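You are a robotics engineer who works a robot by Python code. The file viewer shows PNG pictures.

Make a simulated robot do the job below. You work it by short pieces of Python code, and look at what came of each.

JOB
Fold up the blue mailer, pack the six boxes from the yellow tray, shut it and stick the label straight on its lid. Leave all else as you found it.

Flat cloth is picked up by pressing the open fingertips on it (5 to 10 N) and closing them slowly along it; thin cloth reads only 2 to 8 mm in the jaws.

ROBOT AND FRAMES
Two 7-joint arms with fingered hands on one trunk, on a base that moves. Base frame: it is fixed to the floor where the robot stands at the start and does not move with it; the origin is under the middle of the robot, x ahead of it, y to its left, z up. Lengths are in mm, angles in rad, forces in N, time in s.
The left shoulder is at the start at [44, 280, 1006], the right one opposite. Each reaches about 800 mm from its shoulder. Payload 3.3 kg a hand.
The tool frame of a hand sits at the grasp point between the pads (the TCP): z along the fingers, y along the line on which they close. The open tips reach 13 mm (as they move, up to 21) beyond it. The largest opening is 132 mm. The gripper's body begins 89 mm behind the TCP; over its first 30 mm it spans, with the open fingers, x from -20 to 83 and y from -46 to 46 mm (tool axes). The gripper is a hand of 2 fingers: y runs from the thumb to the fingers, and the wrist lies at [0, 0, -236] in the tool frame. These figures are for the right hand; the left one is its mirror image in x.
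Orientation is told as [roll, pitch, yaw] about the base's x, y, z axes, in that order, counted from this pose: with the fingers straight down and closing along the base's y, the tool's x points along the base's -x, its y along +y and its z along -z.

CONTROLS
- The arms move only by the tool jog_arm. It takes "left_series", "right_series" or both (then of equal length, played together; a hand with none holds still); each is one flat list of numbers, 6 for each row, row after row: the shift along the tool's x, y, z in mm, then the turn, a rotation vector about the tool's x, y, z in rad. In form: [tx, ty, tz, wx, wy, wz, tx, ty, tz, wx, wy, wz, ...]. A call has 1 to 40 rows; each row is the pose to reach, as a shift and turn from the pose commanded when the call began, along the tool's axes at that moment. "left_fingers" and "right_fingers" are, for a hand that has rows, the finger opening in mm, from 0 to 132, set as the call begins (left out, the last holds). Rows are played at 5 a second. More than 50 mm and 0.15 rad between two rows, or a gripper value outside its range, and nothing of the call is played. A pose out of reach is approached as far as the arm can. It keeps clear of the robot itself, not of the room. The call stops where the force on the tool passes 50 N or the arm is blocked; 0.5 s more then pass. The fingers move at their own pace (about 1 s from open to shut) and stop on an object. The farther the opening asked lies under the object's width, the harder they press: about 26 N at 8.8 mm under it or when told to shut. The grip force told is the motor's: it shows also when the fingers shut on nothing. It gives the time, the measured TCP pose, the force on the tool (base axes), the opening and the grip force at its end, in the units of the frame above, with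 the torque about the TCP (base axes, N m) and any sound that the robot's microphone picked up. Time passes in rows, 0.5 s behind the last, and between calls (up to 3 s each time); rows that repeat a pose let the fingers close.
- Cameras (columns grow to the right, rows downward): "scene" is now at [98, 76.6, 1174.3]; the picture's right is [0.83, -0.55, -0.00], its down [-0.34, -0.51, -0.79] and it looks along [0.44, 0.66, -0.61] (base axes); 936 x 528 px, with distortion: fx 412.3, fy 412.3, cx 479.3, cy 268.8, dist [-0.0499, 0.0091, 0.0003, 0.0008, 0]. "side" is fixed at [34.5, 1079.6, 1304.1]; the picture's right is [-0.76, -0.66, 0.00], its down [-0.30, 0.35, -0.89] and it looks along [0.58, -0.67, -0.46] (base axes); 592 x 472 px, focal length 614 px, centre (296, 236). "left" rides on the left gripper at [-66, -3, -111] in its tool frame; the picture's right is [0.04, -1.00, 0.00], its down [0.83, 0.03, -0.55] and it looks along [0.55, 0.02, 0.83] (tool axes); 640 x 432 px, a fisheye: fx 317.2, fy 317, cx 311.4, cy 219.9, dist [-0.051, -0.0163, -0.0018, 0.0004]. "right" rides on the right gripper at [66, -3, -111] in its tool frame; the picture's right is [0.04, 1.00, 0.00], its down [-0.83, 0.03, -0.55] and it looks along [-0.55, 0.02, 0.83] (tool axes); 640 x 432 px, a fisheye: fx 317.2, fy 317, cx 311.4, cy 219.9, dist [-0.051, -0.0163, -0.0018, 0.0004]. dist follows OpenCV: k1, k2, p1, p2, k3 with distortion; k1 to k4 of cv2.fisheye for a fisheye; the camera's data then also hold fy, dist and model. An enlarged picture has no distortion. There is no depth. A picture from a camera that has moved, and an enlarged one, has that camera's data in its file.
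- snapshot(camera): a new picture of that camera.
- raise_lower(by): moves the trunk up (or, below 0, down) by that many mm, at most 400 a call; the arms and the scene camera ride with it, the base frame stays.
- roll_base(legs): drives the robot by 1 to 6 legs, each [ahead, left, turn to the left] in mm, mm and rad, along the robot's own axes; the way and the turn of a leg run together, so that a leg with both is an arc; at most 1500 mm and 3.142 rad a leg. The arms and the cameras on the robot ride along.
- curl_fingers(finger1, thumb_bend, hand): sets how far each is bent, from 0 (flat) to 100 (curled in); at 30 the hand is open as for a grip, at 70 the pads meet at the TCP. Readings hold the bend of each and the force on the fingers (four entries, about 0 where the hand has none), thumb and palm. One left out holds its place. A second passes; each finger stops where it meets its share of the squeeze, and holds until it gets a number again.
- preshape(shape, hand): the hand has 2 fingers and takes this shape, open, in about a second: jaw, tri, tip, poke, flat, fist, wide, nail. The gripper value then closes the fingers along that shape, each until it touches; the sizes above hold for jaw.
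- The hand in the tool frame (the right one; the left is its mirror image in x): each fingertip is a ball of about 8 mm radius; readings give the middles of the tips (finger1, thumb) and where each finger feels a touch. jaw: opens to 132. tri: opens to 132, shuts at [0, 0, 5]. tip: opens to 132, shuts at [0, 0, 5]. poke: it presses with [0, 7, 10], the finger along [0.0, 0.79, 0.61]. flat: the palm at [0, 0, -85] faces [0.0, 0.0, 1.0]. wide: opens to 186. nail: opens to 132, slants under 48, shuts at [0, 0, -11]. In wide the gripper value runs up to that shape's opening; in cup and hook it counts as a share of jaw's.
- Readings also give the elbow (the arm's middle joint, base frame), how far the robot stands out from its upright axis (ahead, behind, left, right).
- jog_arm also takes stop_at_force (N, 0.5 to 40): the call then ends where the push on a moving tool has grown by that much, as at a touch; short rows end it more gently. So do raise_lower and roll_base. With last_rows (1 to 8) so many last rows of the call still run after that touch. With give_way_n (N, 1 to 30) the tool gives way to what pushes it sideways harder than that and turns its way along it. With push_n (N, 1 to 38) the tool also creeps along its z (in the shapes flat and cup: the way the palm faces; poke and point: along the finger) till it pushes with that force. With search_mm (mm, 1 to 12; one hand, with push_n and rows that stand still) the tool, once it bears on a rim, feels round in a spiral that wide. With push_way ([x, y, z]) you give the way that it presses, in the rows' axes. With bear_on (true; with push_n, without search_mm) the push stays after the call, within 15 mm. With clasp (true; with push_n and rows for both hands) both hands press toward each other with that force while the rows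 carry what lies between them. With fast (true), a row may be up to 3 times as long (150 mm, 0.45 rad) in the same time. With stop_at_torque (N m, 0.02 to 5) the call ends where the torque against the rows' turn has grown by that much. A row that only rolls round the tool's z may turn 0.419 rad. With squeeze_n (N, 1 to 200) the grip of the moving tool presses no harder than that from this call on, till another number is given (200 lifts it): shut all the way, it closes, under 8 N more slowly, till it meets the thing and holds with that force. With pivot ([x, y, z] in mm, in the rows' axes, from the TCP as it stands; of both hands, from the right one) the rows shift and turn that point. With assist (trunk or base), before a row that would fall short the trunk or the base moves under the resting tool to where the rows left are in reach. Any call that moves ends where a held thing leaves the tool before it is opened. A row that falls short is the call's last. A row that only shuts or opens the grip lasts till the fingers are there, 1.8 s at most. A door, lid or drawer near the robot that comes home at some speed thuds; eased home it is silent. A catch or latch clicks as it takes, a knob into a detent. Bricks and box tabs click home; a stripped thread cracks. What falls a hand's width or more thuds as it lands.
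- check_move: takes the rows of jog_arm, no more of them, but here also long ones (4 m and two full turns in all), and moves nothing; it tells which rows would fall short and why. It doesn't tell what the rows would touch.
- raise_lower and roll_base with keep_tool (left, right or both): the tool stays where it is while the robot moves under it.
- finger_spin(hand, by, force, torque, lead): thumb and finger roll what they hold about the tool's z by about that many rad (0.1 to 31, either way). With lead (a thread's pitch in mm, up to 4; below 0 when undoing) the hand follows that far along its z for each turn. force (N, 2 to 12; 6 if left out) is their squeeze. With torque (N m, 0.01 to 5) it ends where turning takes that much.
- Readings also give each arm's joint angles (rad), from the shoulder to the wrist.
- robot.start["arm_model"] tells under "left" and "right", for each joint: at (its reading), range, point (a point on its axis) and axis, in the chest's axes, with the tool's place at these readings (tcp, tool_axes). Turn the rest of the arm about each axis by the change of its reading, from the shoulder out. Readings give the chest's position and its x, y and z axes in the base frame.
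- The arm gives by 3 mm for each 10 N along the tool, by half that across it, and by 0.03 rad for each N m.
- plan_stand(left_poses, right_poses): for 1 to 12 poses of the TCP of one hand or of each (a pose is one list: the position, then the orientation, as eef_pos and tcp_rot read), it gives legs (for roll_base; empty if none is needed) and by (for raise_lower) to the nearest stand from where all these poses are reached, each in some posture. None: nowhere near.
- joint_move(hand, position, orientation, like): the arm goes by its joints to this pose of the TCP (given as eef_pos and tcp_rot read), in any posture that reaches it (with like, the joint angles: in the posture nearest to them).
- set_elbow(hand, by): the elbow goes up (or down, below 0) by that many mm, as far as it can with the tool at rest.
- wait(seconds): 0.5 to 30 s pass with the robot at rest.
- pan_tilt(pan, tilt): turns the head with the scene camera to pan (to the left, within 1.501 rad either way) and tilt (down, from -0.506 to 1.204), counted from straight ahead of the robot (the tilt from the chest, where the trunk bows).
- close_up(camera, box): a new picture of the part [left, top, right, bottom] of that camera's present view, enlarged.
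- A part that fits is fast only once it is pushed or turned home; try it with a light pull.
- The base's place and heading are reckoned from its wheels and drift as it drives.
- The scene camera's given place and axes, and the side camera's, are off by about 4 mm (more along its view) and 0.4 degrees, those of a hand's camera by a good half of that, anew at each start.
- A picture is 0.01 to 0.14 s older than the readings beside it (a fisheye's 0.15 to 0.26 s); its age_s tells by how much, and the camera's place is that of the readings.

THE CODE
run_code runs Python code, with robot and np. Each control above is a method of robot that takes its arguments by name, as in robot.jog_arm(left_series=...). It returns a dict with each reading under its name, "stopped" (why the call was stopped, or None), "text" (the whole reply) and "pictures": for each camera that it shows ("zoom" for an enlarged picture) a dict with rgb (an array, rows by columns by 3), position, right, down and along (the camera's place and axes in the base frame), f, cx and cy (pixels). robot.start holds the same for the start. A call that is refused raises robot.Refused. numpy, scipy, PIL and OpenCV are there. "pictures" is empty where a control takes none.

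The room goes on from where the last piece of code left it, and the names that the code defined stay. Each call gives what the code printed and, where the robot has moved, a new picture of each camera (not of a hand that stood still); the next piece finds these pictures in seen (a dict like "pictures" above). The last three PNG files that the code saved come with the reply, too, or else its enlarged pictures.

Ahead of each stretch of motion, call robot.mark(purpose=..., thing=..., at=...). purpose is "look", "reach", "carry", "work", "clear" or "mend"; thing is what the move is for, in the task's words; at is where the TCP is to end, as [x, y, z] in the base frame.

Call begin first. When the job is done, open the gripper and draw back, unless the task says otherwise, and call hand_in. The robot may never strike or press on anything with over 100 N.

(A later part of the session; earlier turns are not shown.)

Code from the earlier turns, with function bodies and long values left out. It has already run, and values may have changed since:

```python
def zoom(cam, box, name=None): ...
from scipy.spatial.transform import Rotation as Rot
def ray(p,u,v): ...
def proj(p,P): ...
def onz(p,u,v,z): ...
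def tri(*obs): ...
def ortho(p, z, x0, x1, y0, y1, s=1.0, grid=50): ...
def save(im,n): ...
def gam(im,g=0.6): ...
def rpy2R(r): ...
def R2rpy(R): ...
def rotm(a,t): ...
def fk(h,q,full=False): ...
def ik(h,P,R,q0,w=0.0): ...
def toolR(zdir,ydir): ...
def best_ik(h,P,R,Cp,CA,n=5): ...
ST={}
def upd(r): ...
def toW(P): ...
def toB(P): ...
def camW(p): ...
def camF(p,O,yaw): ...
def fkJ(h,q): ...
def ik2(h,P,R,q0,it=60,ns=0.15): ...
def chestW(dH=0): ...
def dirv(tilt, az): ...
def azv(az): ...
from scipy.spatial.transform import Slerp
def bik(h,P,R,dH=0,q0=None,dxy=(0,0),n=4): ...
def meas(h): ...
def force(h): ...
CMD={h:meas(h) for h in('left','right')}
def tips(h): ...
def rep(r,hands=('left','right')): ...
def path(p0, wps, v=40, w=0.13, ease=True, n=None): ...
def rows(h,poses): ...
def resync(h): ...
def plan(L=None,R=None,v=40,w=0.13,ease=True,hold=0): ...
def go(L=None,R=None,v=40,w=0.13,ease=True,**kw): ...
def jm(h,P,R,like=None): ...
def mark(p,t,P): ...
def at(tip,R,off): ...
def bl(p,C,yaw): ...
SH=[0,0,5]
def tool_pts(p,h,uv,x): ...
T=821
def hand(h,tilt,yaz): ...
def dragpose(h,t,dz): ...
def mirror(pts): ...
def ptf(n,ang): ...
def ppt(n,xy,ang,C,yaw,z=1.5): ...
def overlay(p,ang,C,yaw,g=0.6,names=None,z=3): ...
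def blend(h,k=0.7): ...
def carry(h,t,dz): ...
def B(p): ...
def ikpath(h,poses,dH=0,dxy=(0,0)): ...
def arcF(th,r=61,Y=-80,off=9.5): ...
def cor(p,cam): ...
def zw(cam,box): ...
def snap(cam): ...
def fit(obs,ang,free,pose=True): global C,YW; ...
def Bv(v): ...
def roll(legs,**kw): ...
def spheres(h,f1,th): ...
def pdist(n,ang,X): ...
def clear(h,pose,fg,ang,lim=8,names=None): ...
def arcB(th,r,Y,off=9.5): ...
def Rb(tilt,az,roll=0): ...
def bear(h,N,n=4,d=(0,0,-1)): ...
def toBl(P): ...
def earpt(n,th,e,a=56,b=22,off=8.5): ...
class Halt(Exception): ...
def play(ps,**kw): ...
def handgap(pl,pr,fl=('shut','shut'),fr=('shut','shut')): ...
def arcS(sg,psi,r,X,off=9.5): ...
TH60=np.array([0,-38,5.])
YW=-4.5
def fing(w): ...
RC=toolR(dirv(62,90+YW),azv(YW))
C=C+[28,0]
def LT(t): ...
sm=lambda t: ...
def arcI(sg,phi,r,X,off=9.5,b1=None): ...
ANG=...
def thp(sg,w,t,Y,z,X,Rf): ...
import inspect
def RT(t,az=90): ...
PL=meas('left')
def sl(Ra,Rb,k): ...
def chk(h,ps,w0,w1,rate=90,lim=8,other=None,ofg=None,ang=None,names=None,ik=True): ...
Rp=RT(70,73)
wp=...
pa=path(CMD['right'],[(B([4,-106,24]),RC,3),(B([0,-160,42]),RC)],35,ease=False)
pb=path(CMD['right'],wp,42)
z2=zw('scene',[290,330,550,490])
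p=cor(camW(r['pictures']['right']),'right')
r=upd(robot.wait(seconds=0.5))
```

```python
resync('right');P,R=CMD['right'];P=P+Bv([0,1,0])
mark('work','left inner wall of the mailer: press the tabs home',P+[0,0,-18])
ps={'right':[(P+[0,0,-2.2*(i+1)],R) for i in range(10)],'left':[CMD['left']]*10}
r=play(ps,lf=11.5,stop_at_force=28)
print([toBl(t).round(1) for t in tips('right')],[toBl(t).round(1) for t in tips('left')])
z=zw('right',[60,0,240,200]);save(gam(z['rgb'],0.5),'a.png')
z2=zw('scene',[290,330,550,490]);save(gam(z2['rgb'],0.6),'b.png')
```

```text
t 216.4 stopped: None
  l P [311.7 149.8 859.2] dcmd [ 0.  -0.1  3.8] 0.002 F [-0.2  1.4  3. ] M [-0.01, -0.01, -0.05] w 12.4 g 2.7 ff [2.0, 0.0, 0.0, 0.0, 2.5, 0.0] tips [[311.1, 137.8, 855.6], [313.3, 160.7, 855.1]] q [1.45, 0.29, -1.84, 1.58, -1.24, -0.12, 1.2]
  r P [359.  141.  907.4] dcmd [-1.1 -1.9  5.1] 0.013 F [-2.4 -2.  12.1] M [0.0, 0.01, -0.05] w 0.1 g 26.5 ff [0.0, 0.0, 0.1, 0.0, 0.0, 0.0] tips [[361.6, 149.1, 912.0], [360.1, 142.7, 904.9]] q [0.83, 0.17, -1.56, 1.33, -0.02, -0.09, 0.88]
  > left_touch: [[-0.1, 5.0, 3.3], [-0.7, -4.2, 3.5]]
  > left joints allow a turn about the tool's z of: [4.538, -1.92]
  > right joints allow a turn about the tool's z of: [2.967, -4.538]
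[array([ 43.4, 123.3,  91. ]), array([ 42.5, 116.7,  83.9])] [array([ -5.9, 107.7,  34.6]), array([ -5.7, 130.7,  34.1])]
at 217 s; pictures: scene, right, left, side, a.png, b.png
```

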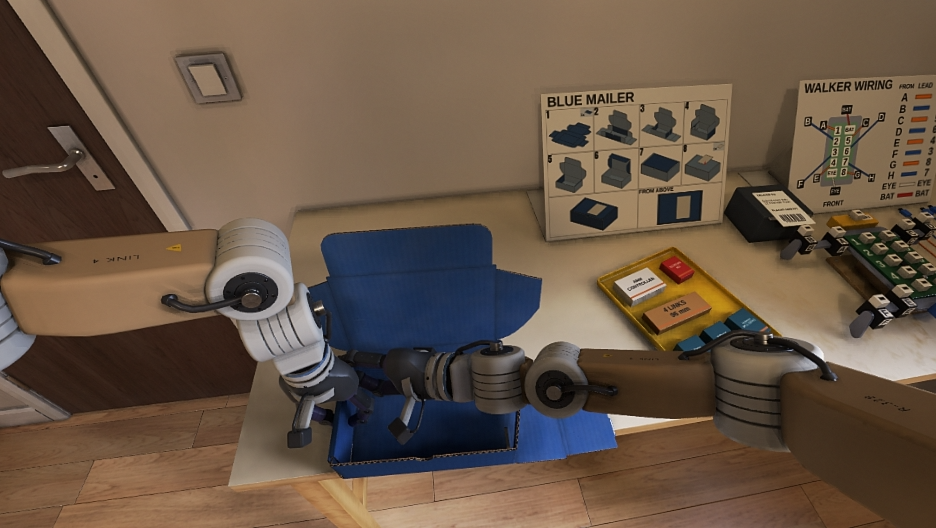

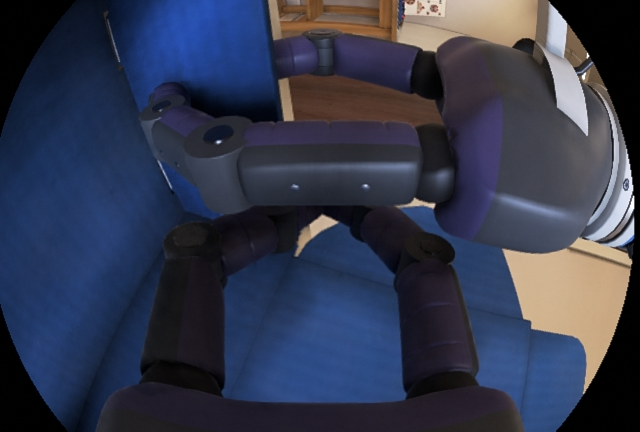

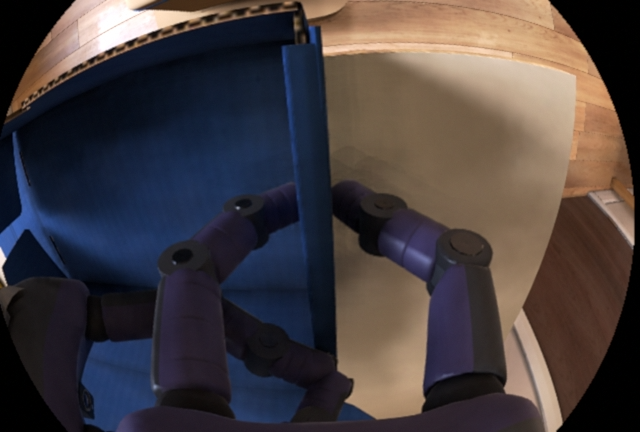

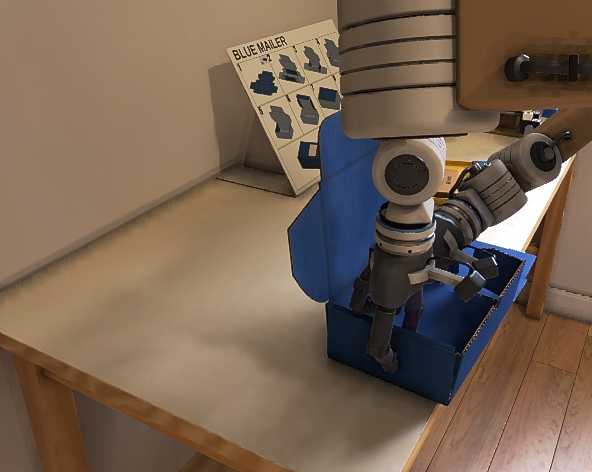

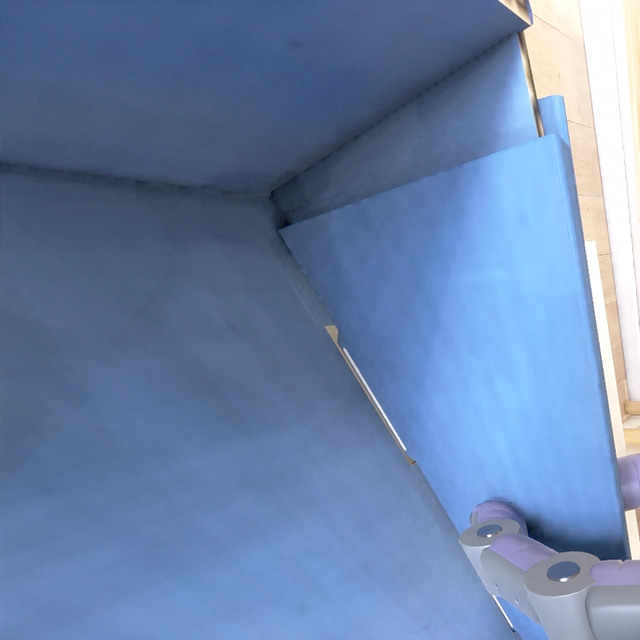

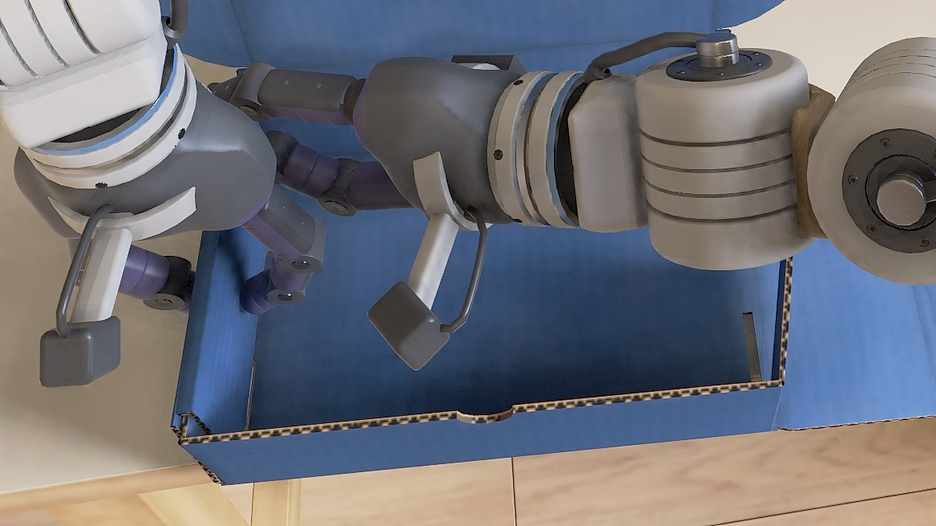

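```python
P,R=CMD['right']
ps={'right':[(P+[0,0,-1.6*max(0,i-1)],R) for i in range(10)],'left':[CMD['left']]*10}
r=play(ps,lf=8,stop_at_force=22)
print([toBl(t).round(1) for t in tips('right')],[toBl(t).round(1) for t in tips('left')])
z=zw('right',[60,0,240,200]);save(gam(z['rgb'],0.5),'a.png')
```

```text
t 219.3 stopped: None
  l P [311.6 149.4 858.9] dcmd [-0.1 -0.5  3.5] 0.002 F [1.5 1.4 0.1] M [0.02, -0.02, 0.01] w 10.3 g 7.8 ff [5.8, 0.0, 0.1, 0.0, 6.9, 0.0] tips [[311.3, 139.2, 854.5], [313.1, 160.3, 854.8]] q [1.44, 0.29, -1.84, 1.58, -1.24, -0.12, 1.2]
  r P [359.4 142.7 900.5] dcmd [-0.6 -0.2 11. ] 0.019 F [-2.5 -3.2 22.5] M [0.06, 0.02, 0.01] w 0.1 g 25.7 ff [0.0, 0.1, 0.0, 0.0, 0.1, 0.1] tips [[362.8, 152.2, 908.2], [359.5, 142.8, 906.0]] q [0.81, 0.15, -1.56, 1.28, -0.0, -0.05, 0.86]
  > left_touch: [[0.2, 5.1, 4.3], [-0.2, -5.1, 4.3]]
  > left joints allow a turn about the tool's z of: [4.538, -1.92]
  > right joints allow a turn about the tool's z of: [2.967, -4.538]
  > heard: click, click
[array([ 44.3, 126.5,  87.2]), array([ 41.8, 116.7,  85. ])] [array([ -5.8, 109.1,  33.5]), array([ -5.8, 130.3,  33.8])]
at 219 s; pictures: scene, right, side, a.png
```

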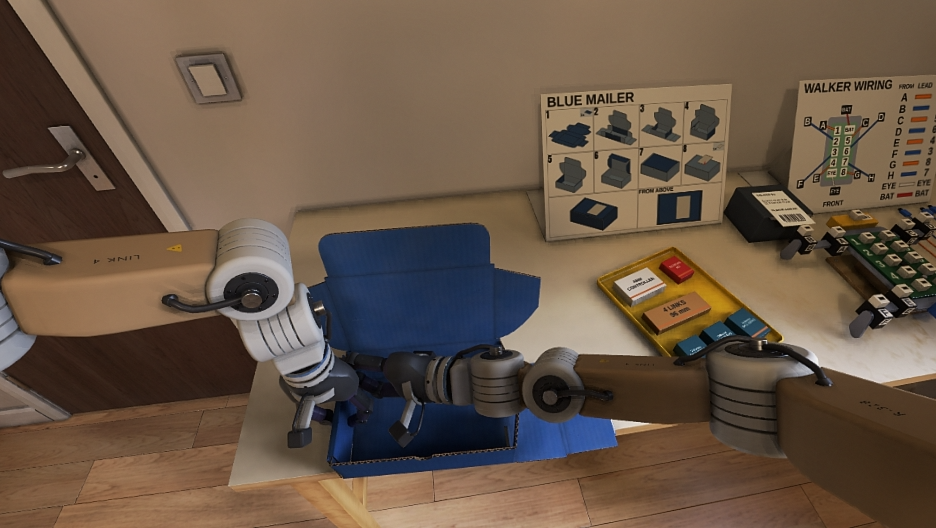

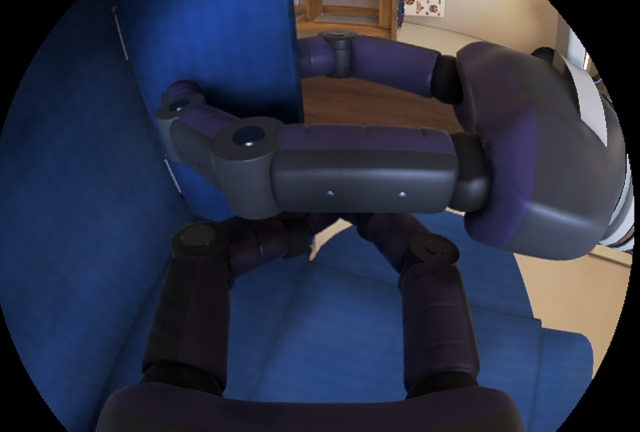

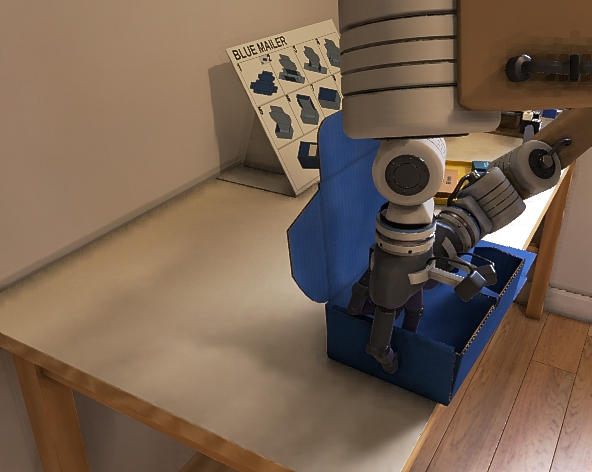

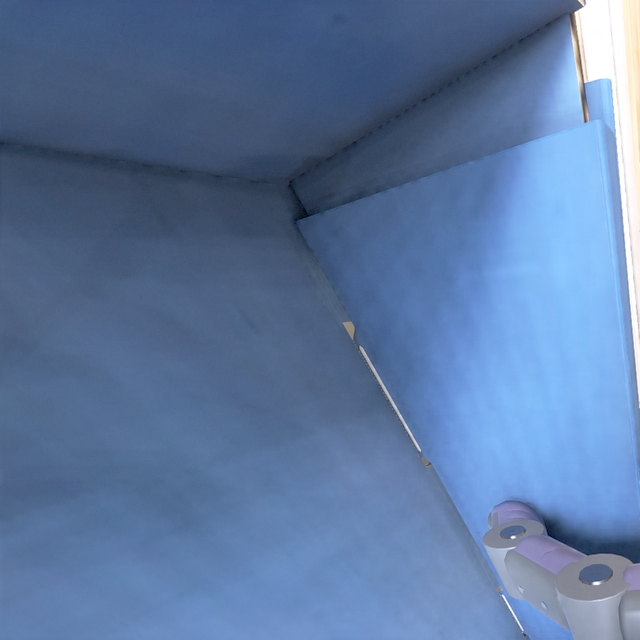

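```python
z=zw('right',[100,0,200,100]);save(gam(z['rgb'],0.5),'a.png')
Z1=zw('scene',[470,380,640,490]);save(overlay(Z1,ANG,C,YW,names=['base','outR','brR','inR','front']),'b.png')
Z2=zw('scene',[290,200,570,370]);save(overlay(Z2,ANG,C,YW,names=['lid','tuck','dustR']),'c.png')
```

```text
at 219 s; pictures: a.png, b.png, c.png
```

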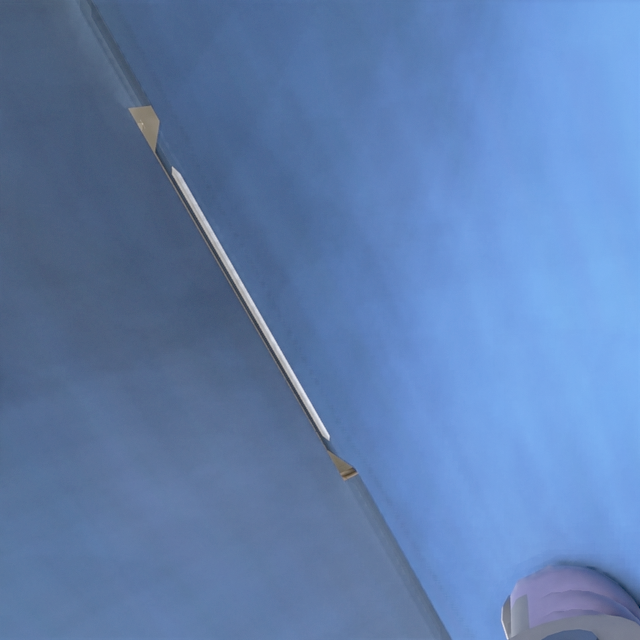

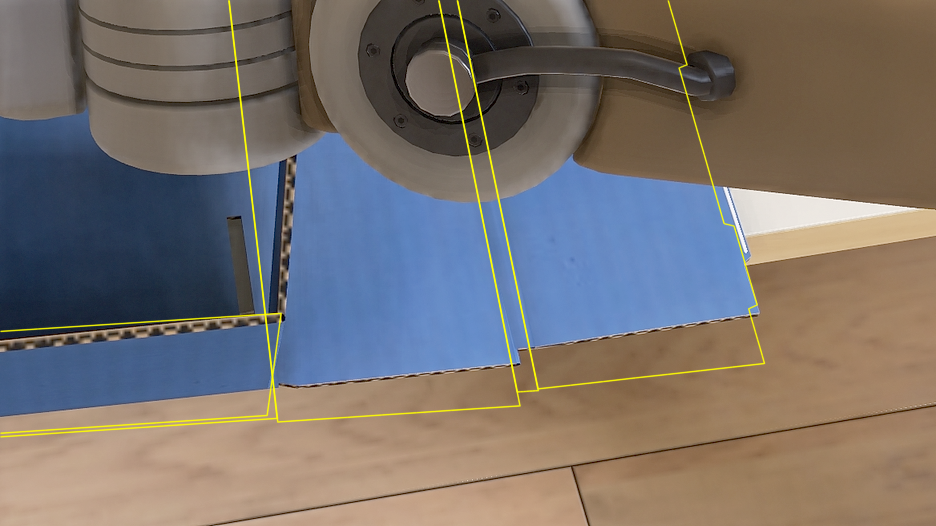

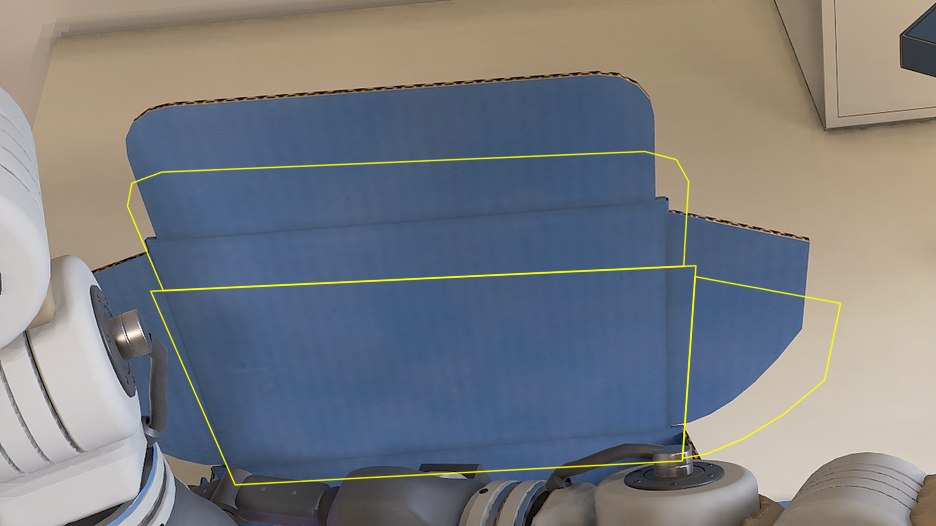

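```python
obs=[(Z1,'inR',(-70.5,-271.5,2.8),(760,313)),(Z1,'outR',(-78,-194,2.8),(518,364)),(Z1,'inR',(-53,-274.5,2.8),(750,258)),
 (Z1,'front',(-149.5,-117.5,1.5),(283,318)),(Z2,'lid',(300,-110,2.8),(668,198)),(Z2,'lid',(300,110,2.8),(147,239)),(Z2,'dustR',(271,-173.5,2.8),(810,241)),(Z2,'dustR',(214,-173.5,2.8),(802,329))]
ANG=fit(obs,ANG,['front','back'])
save(overlay(snap('scene'),ANG,C,YW),'a.png')
print([toBl(t).round(1) for t in tips('right')],[toBl(t).round(1) for t in tips('left')])
for xy in [(-70.5,-271.5),(-63,-259),(-78,-194),(-77,-120),(-77,120)]: print(xy,B([*xy,0]))
```

```text
C [309.7  31.2] yaw -2.0 {'front': np.float64(86.9), 'back': np.float64(82.3)} res [1.6 0.8 1.5 1.8 1.1 1.2 1.  1. ]
[array([ 48.7, 122.8,  87.2]), array([ 45.7, 113.2,  85. ])] [array([ -2.3, 107.9,  33.5]), array([ -1.2, 129.1,  33.8])]
(-70.5, -271.5) [ 229.6 -237.6  821. ]
(-63, -259) [ 237.6 -225.4  821. ]
(-78, -194) [ 224.9 -159.9  821. ]
(-77, -120) [228.5 -86.  821. ]
(-77, 120) [237.1 153.9 821. ]
at 219 s; pictures: a.png
```

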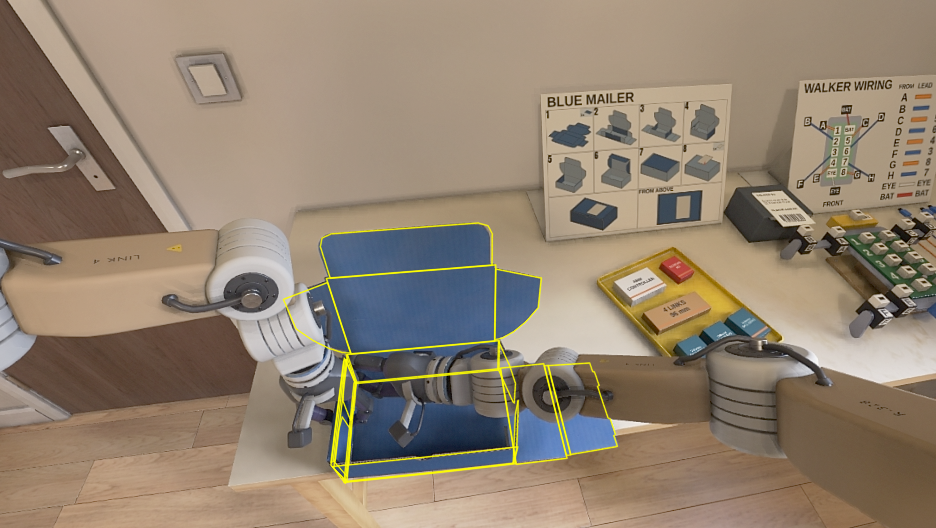

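```python
P,R=CMD['right']
r=play({'right':[(P+[0,0,-1.5*(i+1)],R) for i in range(6)]},stop_at_force=10)
print([toBl(t).round(1) for t in tips('right')],[toBl(t).round(1) for t in tips('left')])
z=zw('right',[100,0,200,100]);save(gam(z['rgb'],0.5),'a.png')
```

```text
t 221.0 stopped: None
  l P [311.6 149.8 859.2] dcmd [-0.1 -0.1  3.8] 0.002 F [ 0.5  1.1 -0.2] M [0.04, 0.02, 0.03] w 9.7 g 5.8 ff [3.8, 0.1, 0.0, 0.1, 5.5, 0.0] tips [[310.8, 139.1, 855.1], [313.2, 160.7, 855.1]] q [1.45, 0.29, -1.84, 1.58, -1.24, -0.12, 1.2]
  r P [359.6 142.5 889. ] dcmd [-0.5 -0.4  8.5] 0.017 F [-3.4 -3.1 16. ] M [0.11, -0.06, 0.02] w 0.1 g 26.3 ff [0.0, 0.1, 0.0, 0.0, 0.0, 0.0] tips [[364.8, 156.7, 900.9], [358.2, 140.8, 902.5]] q [0.8, 0.14, -1.56, 1.24, 0.01, -0.02, 0.85]
  > left_touch: [[-0.8, 4.9, 3.7], [0.4, -5.0, 4.3]]
  > right joints allow a turn about the tool's z of: [2.967, -4.538]
[array([ 50.5, 127.4,  79.9]), array([ 44.6, 111.2,  81.5])] [array([ -2.8, 107.8,  34.1]), array([ -1.2, 129.5,  34.1])]
at 221 s; pictures: scene, right, side, a.png
```

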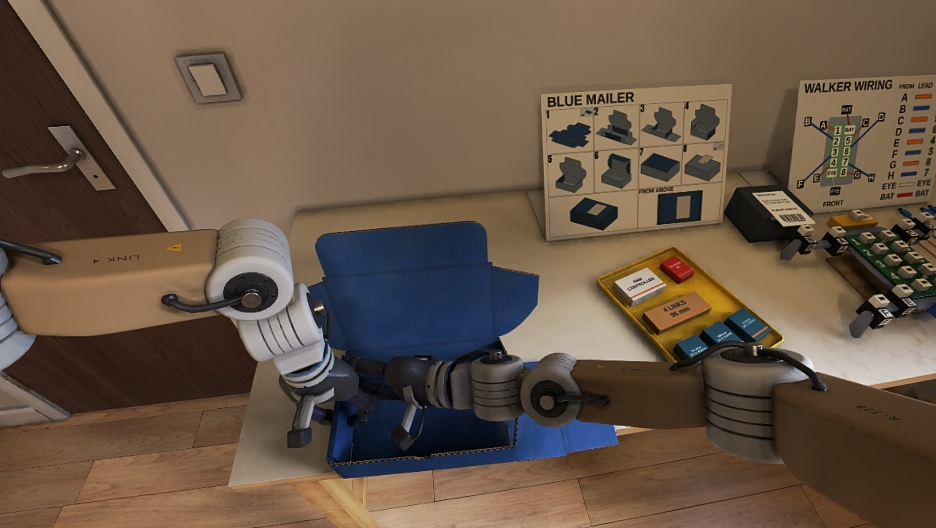

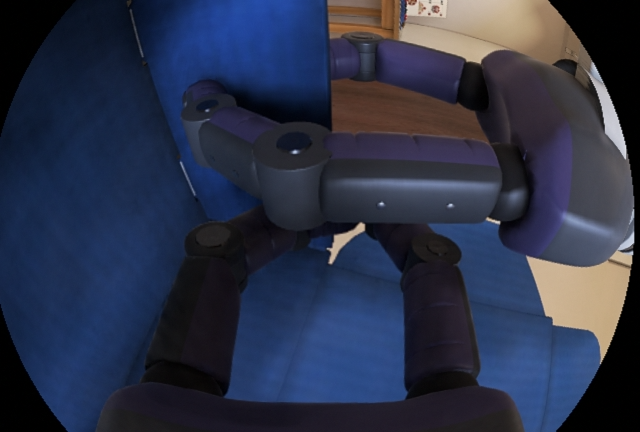

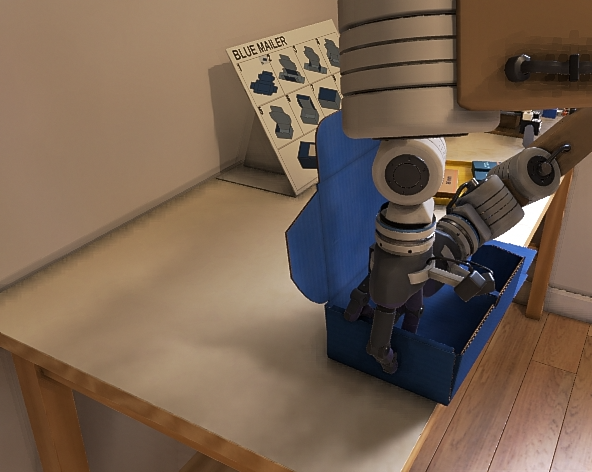

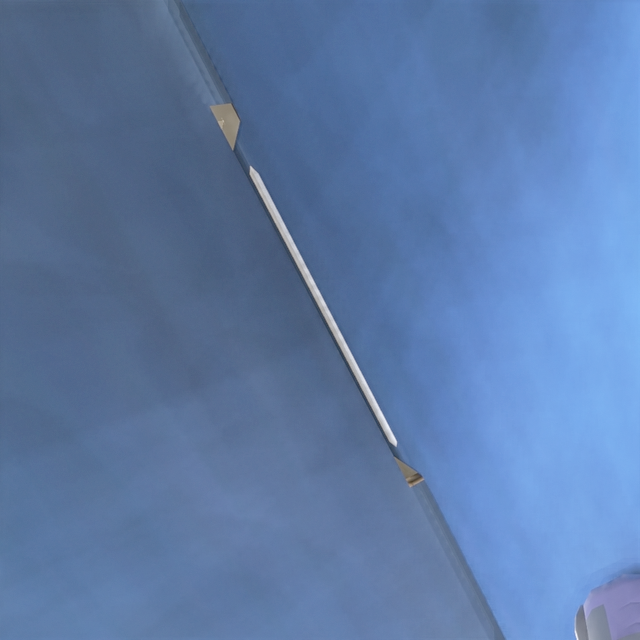

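```python
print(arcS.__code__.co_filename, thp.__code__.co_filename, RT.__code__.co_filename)
print(''.join(inspect.findsource(arcS)[0]))
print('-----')
print(''.join(inspect.findsource(arcI)[0]))
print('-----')
print(''.join(inspect.findsource(thp)[0]))
```

```text
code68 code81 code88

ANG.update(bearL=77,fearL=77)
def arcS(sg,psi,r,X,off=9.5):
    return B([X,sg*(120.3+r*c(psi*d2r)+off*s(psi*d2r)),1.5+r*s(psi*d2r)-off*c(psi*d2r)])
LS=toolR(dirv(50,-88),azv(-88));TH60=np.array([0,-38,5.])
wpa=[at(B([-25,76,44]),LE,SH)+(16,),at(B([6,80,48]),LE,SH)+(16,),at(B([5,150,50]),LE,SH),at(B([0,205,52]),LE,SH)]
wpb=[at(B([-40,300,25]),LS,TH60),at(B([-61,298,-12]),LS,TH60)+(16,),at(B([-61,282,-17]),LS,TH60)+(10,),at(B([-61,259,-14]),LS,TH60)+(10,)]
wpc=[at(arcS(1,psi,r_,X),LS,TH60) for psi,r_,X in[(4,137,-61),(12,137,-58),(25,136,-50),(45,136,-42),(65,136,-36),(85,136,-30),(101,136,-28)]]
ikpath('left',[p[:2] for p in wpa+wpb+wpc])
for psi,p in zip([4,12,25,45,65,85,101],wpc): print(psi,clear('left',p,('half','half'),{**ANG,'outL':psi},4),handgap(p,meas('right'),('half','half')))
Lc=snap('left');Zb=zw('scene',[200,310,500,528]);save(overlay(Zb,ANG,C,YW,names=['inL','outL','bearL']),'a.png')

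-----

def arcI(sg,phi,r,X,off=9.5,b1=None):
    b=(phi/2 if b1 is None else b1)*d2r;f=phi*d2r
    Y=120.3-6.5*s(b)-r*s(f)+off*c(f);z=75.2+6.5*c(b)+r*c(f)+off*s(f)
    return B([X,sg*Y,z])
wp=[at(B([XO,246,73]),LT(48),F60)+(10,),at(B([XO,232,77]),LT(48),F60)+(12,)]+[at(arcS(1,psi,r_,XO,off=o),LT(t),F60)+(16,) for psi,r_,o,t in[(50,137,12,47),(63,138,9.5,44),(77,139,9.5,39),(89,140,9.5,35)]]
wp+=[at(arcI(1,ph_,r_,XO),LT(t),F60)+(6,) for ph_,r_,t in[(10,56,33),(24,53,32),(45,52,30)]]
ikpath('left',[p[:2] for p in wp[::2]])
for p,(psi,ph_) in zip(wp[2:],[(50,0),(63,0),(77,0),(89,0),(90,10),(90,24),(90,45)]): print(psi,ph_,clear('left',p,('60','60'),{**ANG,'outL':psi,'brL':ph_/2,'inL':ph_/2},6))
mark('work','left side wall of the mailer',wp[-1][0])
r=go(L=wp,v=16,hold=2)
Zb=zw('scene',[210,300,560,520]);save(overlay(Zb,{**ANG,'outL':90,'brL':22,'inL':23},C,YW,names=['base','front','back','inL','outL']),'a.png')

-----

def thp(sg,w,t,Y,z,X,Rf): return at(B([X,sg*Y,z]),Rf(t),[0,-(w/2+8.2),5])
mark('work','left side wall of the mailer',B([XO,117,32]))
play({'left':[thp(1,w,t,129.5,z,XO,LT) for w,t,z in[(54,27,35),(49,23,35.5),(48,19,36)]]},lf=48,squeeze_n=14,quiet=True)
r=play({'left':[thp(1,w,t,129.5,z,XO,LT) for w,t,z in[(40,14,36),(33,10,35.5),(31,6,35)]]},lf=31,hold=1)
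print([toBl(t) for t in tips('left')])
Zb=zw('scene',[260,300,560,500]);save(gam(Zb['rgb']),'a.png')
at 221 s; pictures: none, as the robot has not moved
```

```python
P,R=CMD['right'];PL,RL_=CMD['left']
wR=[(P+[0,0,30],R,12),(P+Bv([-3,-12,52]),R,16),(P+Bv([-12,-60,68]),R,25)]
mark('clear','left side wall of the mailer',wR[-1][0])
play(plan(R=wR[:1],v=12,ease=False),quiet=True)
PL,RL_=CMD['left']
ps=plan(R=wR[1:],L=[(PL+[0,0,4],RL_,3),(PL+[0,0,62],RL_,22)],v=25)
r=play(ps,lf=34)
z=zw('right',[60,0,260,200]);save(gam(z['rgb'],0.5),'a.png')
z2=zw('scene',[290,330,550,490]);save(gam(z2['rgb'],0.6),'b.png')
```

```text
t 224.6 stopped: None
  l P [311.8 148.8 918.4] dcmd [ 0.  -0.9 -2.6] 0.000 F [ 0.1 -0.3 -0.3] M [-0.02, -0.02, 0.03] w 34.7 g 0.0 ff [0.0, 0.0, 0.0, 0.0, 0.1, 0.0] tips [[309.4, 123.5, 913.8], [314.5, 174.1, 914.1]] q [1.64, 0.3, -1.88, 1.73, -1.24, 0.01, 1.33]
  r P [345.8  81.1 947.4] dcmd [-0.2 -2.3 -1.1] 0.004 F [-0.5 -0.3 -0.6] M [-0.02, -0.03, 0.02] w 0.1 g 26.4 ff [0.0, 0.0, 0.0, 0.1, 0.0, 0.0] tips [[347.4, 85.6, 949.6], [346.4, 82.9, 940.0]] q [0.86, 0.41, -1.52, 1.67, -0.07, -0.19, 0.92]
  > left joints allow a turn about the tool's z of: [4.538, -1.745]
  > right joints allow a turn about the tool's z of: [2.793, -4.363]
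at 225 s; pictures: scene, right, left, side, a.png, b.png
```

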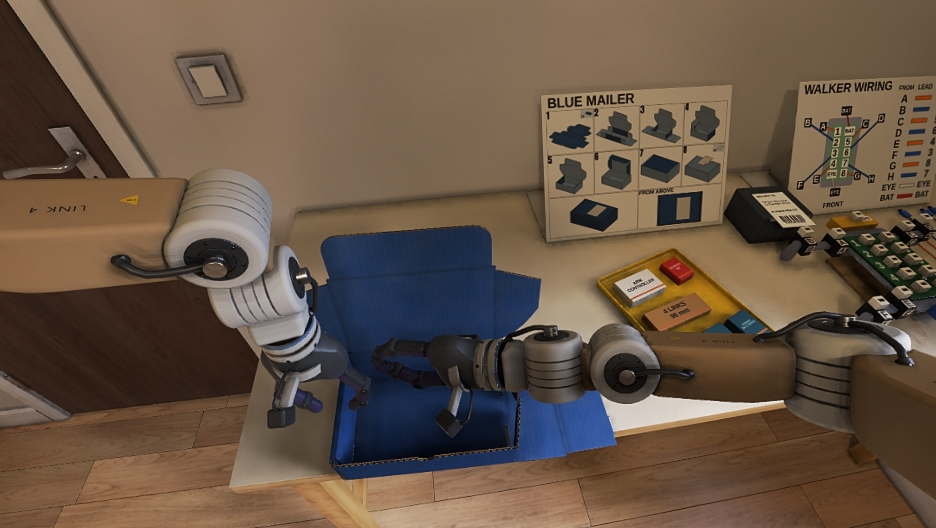

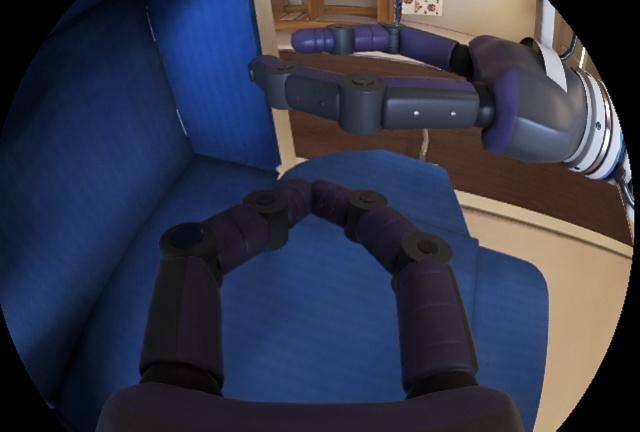

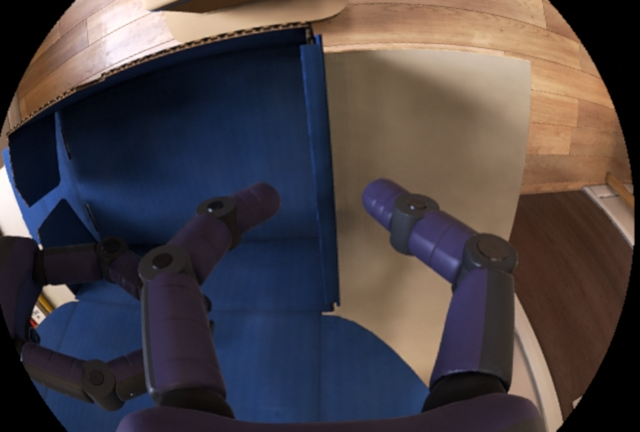

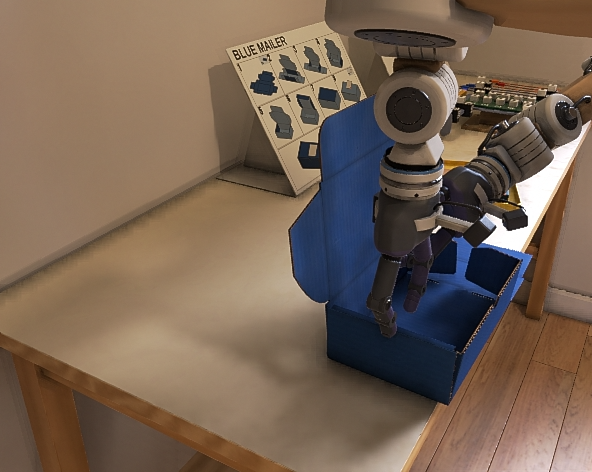

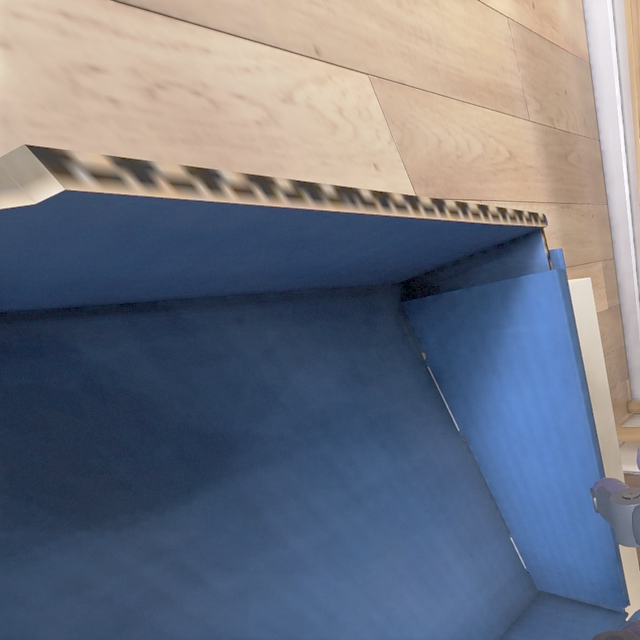

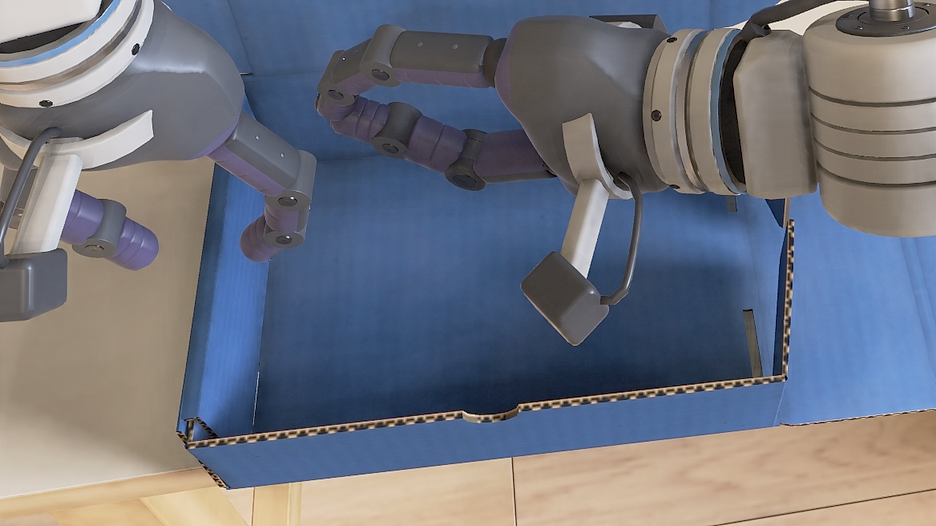

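```python
ANG.update(front=83,back=82.5,outL=90,brL=80,inL=100)
Z1=zw('scene',[470,380,640,490]);save(overlay(Z1,ANG,C,YW,names=['base','outR','brR','inR','front']),'b.png')
Z2=zw('scene',[290,200,570,370]);save(overlay(Z2,ANG,C,YW,names=['lid','tuck','dustR']),'c.png')
Z3=zw('left',[0,0,200,300]);save(overlay(Z3,ANG,C,YW,names=['fearR','bearR','base']),'a.png')
```

```text
at 225 s; pictures: b.png, c.png, a.png
```

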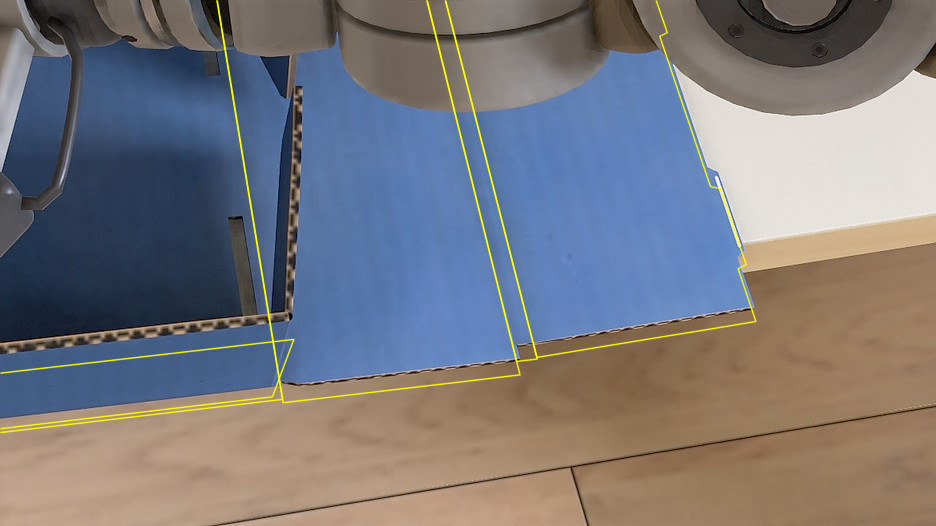

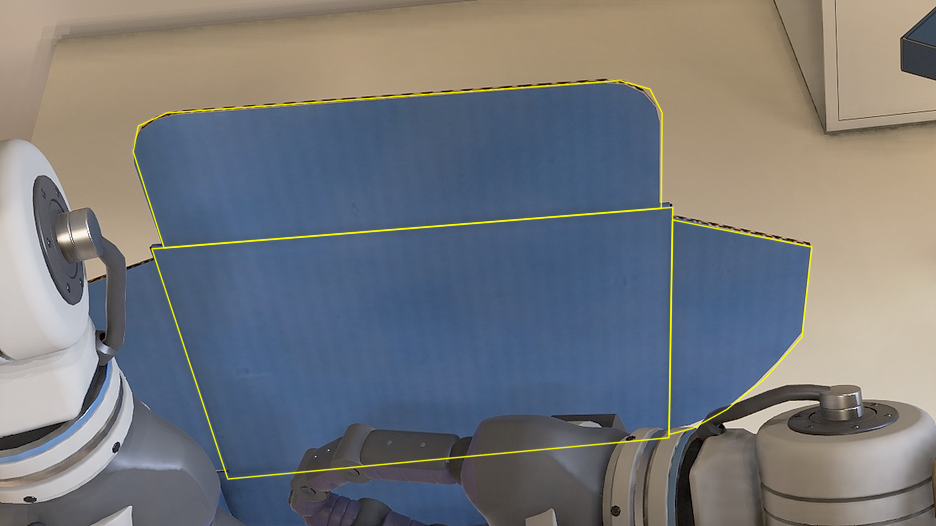

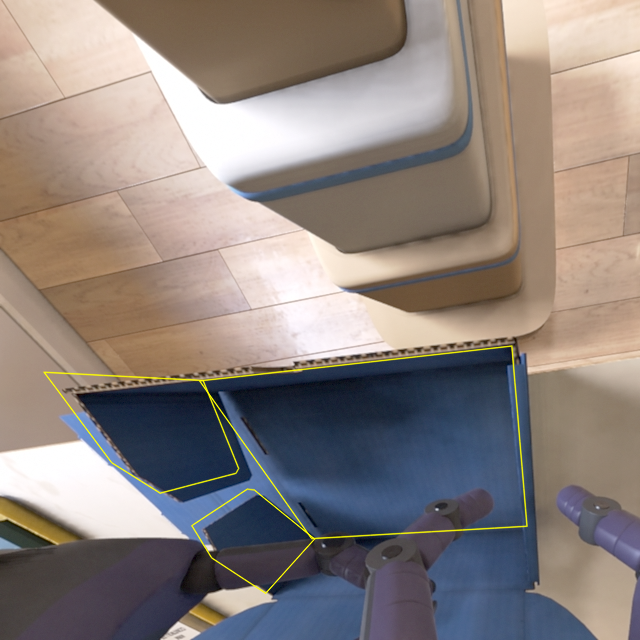

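```python
obs=[(Z1,'inR',(-70.5,-271.5,2.8),(752,309)),(Z1,'outR',(-78,-194,2.8),(517,359)),(Z1,'inR',(-28,-274.5,2.8),(717,173)),
 (Z1,'front',(-149.5,-117.5,1.5),(290,317)),(Z2,'lid',(300,-110,2.8),(672,205)),(Z2,'lid',(300,110,2.8),(151,246)),(Z2,'dustR',(271,-173.5,2.8),(811,245)),(Z2,'dustR',(214,-173.5,2.8),(802,336)),
 (Z3,'front',(-149.5,-117.5,1.5),(70,391)),(Z3,'front',(-149.5,117.5,1.5),(516,341))]
ANG=fit(obs,ANG,['front','back'])
print('edge',onz(Z1,743,243,T),onz(Z1,930,213,T))
for xy in [(-70.5,-271.5),(-60,-259),(-78,-194),(-77,-120),(-77,120)]: print(xy,B([*xy,0]))
```

```text
C [316.4  32.1] yaw -2.6 {'front': np.float64(85.1), 'back': np.float64(84.2)} res [2.  2.2 2.2 2.1 0.8 0.6 0.6 1.2 4.4 6.2]
edge [ 254.6 -244.   821. ] [ 255.2 -308.2  821. ]
(-70.5, -271.5) [ 233.7 -236.   821. ]
(-60, -259) [ 244.8 -223.9  821. ]
(-78, -194) [ 229.7 -158.2  821. ]
(-77, -120) [234.1 -84.3 821. ]
(-77, 120) [244.9 155.4 821. ]
at 225 s; pictures: none, as the robot has not moved
```

```python
print(onz(Z1,752,309,T+2.8))
C=C+[1.5,0]
ANG.update(front=84,back=83,fearR=80,bearR=78)
RS=RT(50,85);Xt=-62
LV=toolR(dirv(2,-90+YW),azv(-90+YW));pl=B([-8,40,12])
wR=[(B([8,-60,142]),RT(62,78)),at(B([-15,-200,85]),RS,TH60),at(B([-42,-285,32]),RS,TH60),at(B([Xt,-300,8]),RS,TH60)+(20,),at(B([Xt-2,-297,-12]),RS,TH60)+(14,),at(B([Xt-1,-282,-17]),RS,TH60)+(12,),at(B([Xt,-259,-14]),RS,TH60)+(12,)]
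wL=[at(B([-4,95,104]),LV,SH),at(B([-8,48,92]),LV,SH),at(pl+[0,0,28],LV,SH),at(pl+[0,0,2],LV,SH)+(8,)]
psn=plan(L=wL,R=wR,v=42)
print(B([Xt,-259,-14]))
chk('right',psn['right'],0,60,other=psn['left'],ofg=(fing(30),fing(30)),lim=10)
chk('left',psn['left'],34,0,rate=25,lim=10)
```

```text
[ 233.3 -238.   823.8]
[ 244.3 -223.9  807. ]
0 [ 24.  37. 131.] w27 {} (22, 'f1_0', 'f1_2') e0 m0.81
1 [ 19.   6. 137.] w54 {} (25, 'f1_0', 'f1_2') e0 m0.72
2 [ 12. -33. 141.] w60 {}  e0 m0.65
3 [  6. -72. 142.] w60 {}  e0 m0.60
4 [  -0. -112.  136.] w60 {}  e0 m0.57
5 [  -7. -151.  126.] w60 {}  e0 m0.57
6 [ -15. -187.  114.] w60 {}  e0 m0.59
7 [ -25. -226.   94.] w60 {}  e0 m0.63
8 [ -36. -258.   71.] w60 {}  e0 m0.69
9 [ -48. -272.   55.] w60 {}  e0 m0.71
10 [ -59. -279.   43.] w60 {}  e0 m0.72
11 [ -62. -279.   28.] w60 {}  e0 m0.77
12 [ -62. -275.   19.] w60 {}  e0 m0.79
13 [ -61. -263.   15.] w60 {}  e0 m0.79
14 [ -61. -252.   16.] w60 {'th_2/inR': (8, 'o')}  e0 m0.78
15 [ -60. -243.   17.] w60 {'th_1/inR': (5, 'o'), 'th_2/inR': (4, 'o')}  e0 m0.76
16 [ -60. -238.   18.] w60 {'th_1/inR': (1, 'o'), 'th_2/inR': (1, 'o')}  e0 m0.75
[ 0.7  1.1 -1.4  1.8 -0.5  0.2  0.6]
0 [ -9. 112. 102.] w29 {}  e0 m0.42
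1 [ -5. 100. 108.] w24 {}  e0 m0.42
2 [ -4.  83. 108.] w19 {}  e0 m0.43
3 [ -6.  63. 104.] w14 {}  e0 m0.43
4 [-8. 49. 98.] w9 {}  e0 m0.42
5 [-8. 45. 85.] w3 {}  e0 m0.42
6 [-8. 42. 64.] w0 {}  e0 m0.41
7 [-8. 40. 47.] w0 {}  e0 m0.41
8 [-8. 40. 40.] w0 {}  e0 m0.41
9 [-8. 40. 35.] w0 {}  e0 m0.41
10 [-8. 40. 30.] w0 {}  e0 m0.40
11 [-8. 40. 27.] w0 {}  e0 m0.40
12 [-8. 40. 23.] w0 {'f1_2/base': (8, 'i'), 'th_2/base': (8, 'i')}  e0 m0.40
13 [-8. 40. 21.] w0 {'f1_2/base': (6, 'i'), 'th_2/base': (6, 'i'), 'th_2/table': 9}  e0 m0.40
14 [-8. 40. 20.] w0 {'f1_2/base': (4, 'i'), 'th_2/base': (4, 'i'), 'th_2/table': 7}  e0 m0.40
15 [-8. 40. 19.] w0 {'f1_2/base': (4, 'i'), 'th_2/base': (4, 'i'), 'th_2/table': 6}  e0 m0.40
16 [-8. 40. 19.] w0 {'f1_2/base': (4, 'i'), 'th_2/base': (4, 'i'), 'th_2/table': 6}  e0 m0.40
[ 1.5  0.  -2.   1.4 -1.1 -0.   1.3]
at 225 s; pictures: none, as the robot has not moved
```

```python
wR[-1]=at(B([Xt,-260,-15]),RS,TH60)+(12,)
psn=plan(L=wL,R=wR,v=42)
mark('reach','right side flap of the mailer',wR[-1][0])
r=play(psn,lf=0,rf=60)
print([toBl(t).round(1) for t in tips('right')],[toBl(t).round(1) for t in tips('left')])
```

```text
t 229.2 stopped: None
  l P [310.5  74.6 838.3] dcmd [-1.2  2.  -1.7] 0.004 F [0.  0.1 0.1] M [0.01, 0.01, 0.03] w 0.0 g 25.8 ff [0.0, 0.1, 0.0, 0.1, 0.1, 0.0] tips [[310.9, 67.6, 833.4], [310.9, 78.0, 834.4]] q [1.48, 0.02, -2.0, 1.4, -1.1, -0.03, 1.34]
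  r P [ 248.4 -204.4  837.6] dcmd [ 1.5  0.  -0.7] 0.005 F [ 0.4 -0.8  1.1] M [0.03, -0.02, 0.01] w 59.4 g 0.1 ff [0.0, 0.0, 0.0, 0.0, 0.3, 0.0] tips [[252.3, -176.1, 863.0], [245.3, -225.5, 805.1]] q [0.9, 1.09, -1.68, 1.78, -0.36, 0.27, 0.64]
  > left joints allow a turn about the tool's z of: [4.712, -1.92]
  > right joints allow a turn about the tool's z of: [2.443, -3.84]
[array([ -56.1, -210.9,   42. ]), array([ -60.9, -260.6,  -15.9])] [array([-8.6, 35.2, 12.4]), array([-9.1, 45.5, 13.4])]
at 229 s; pictures: scene, right, left, side
```

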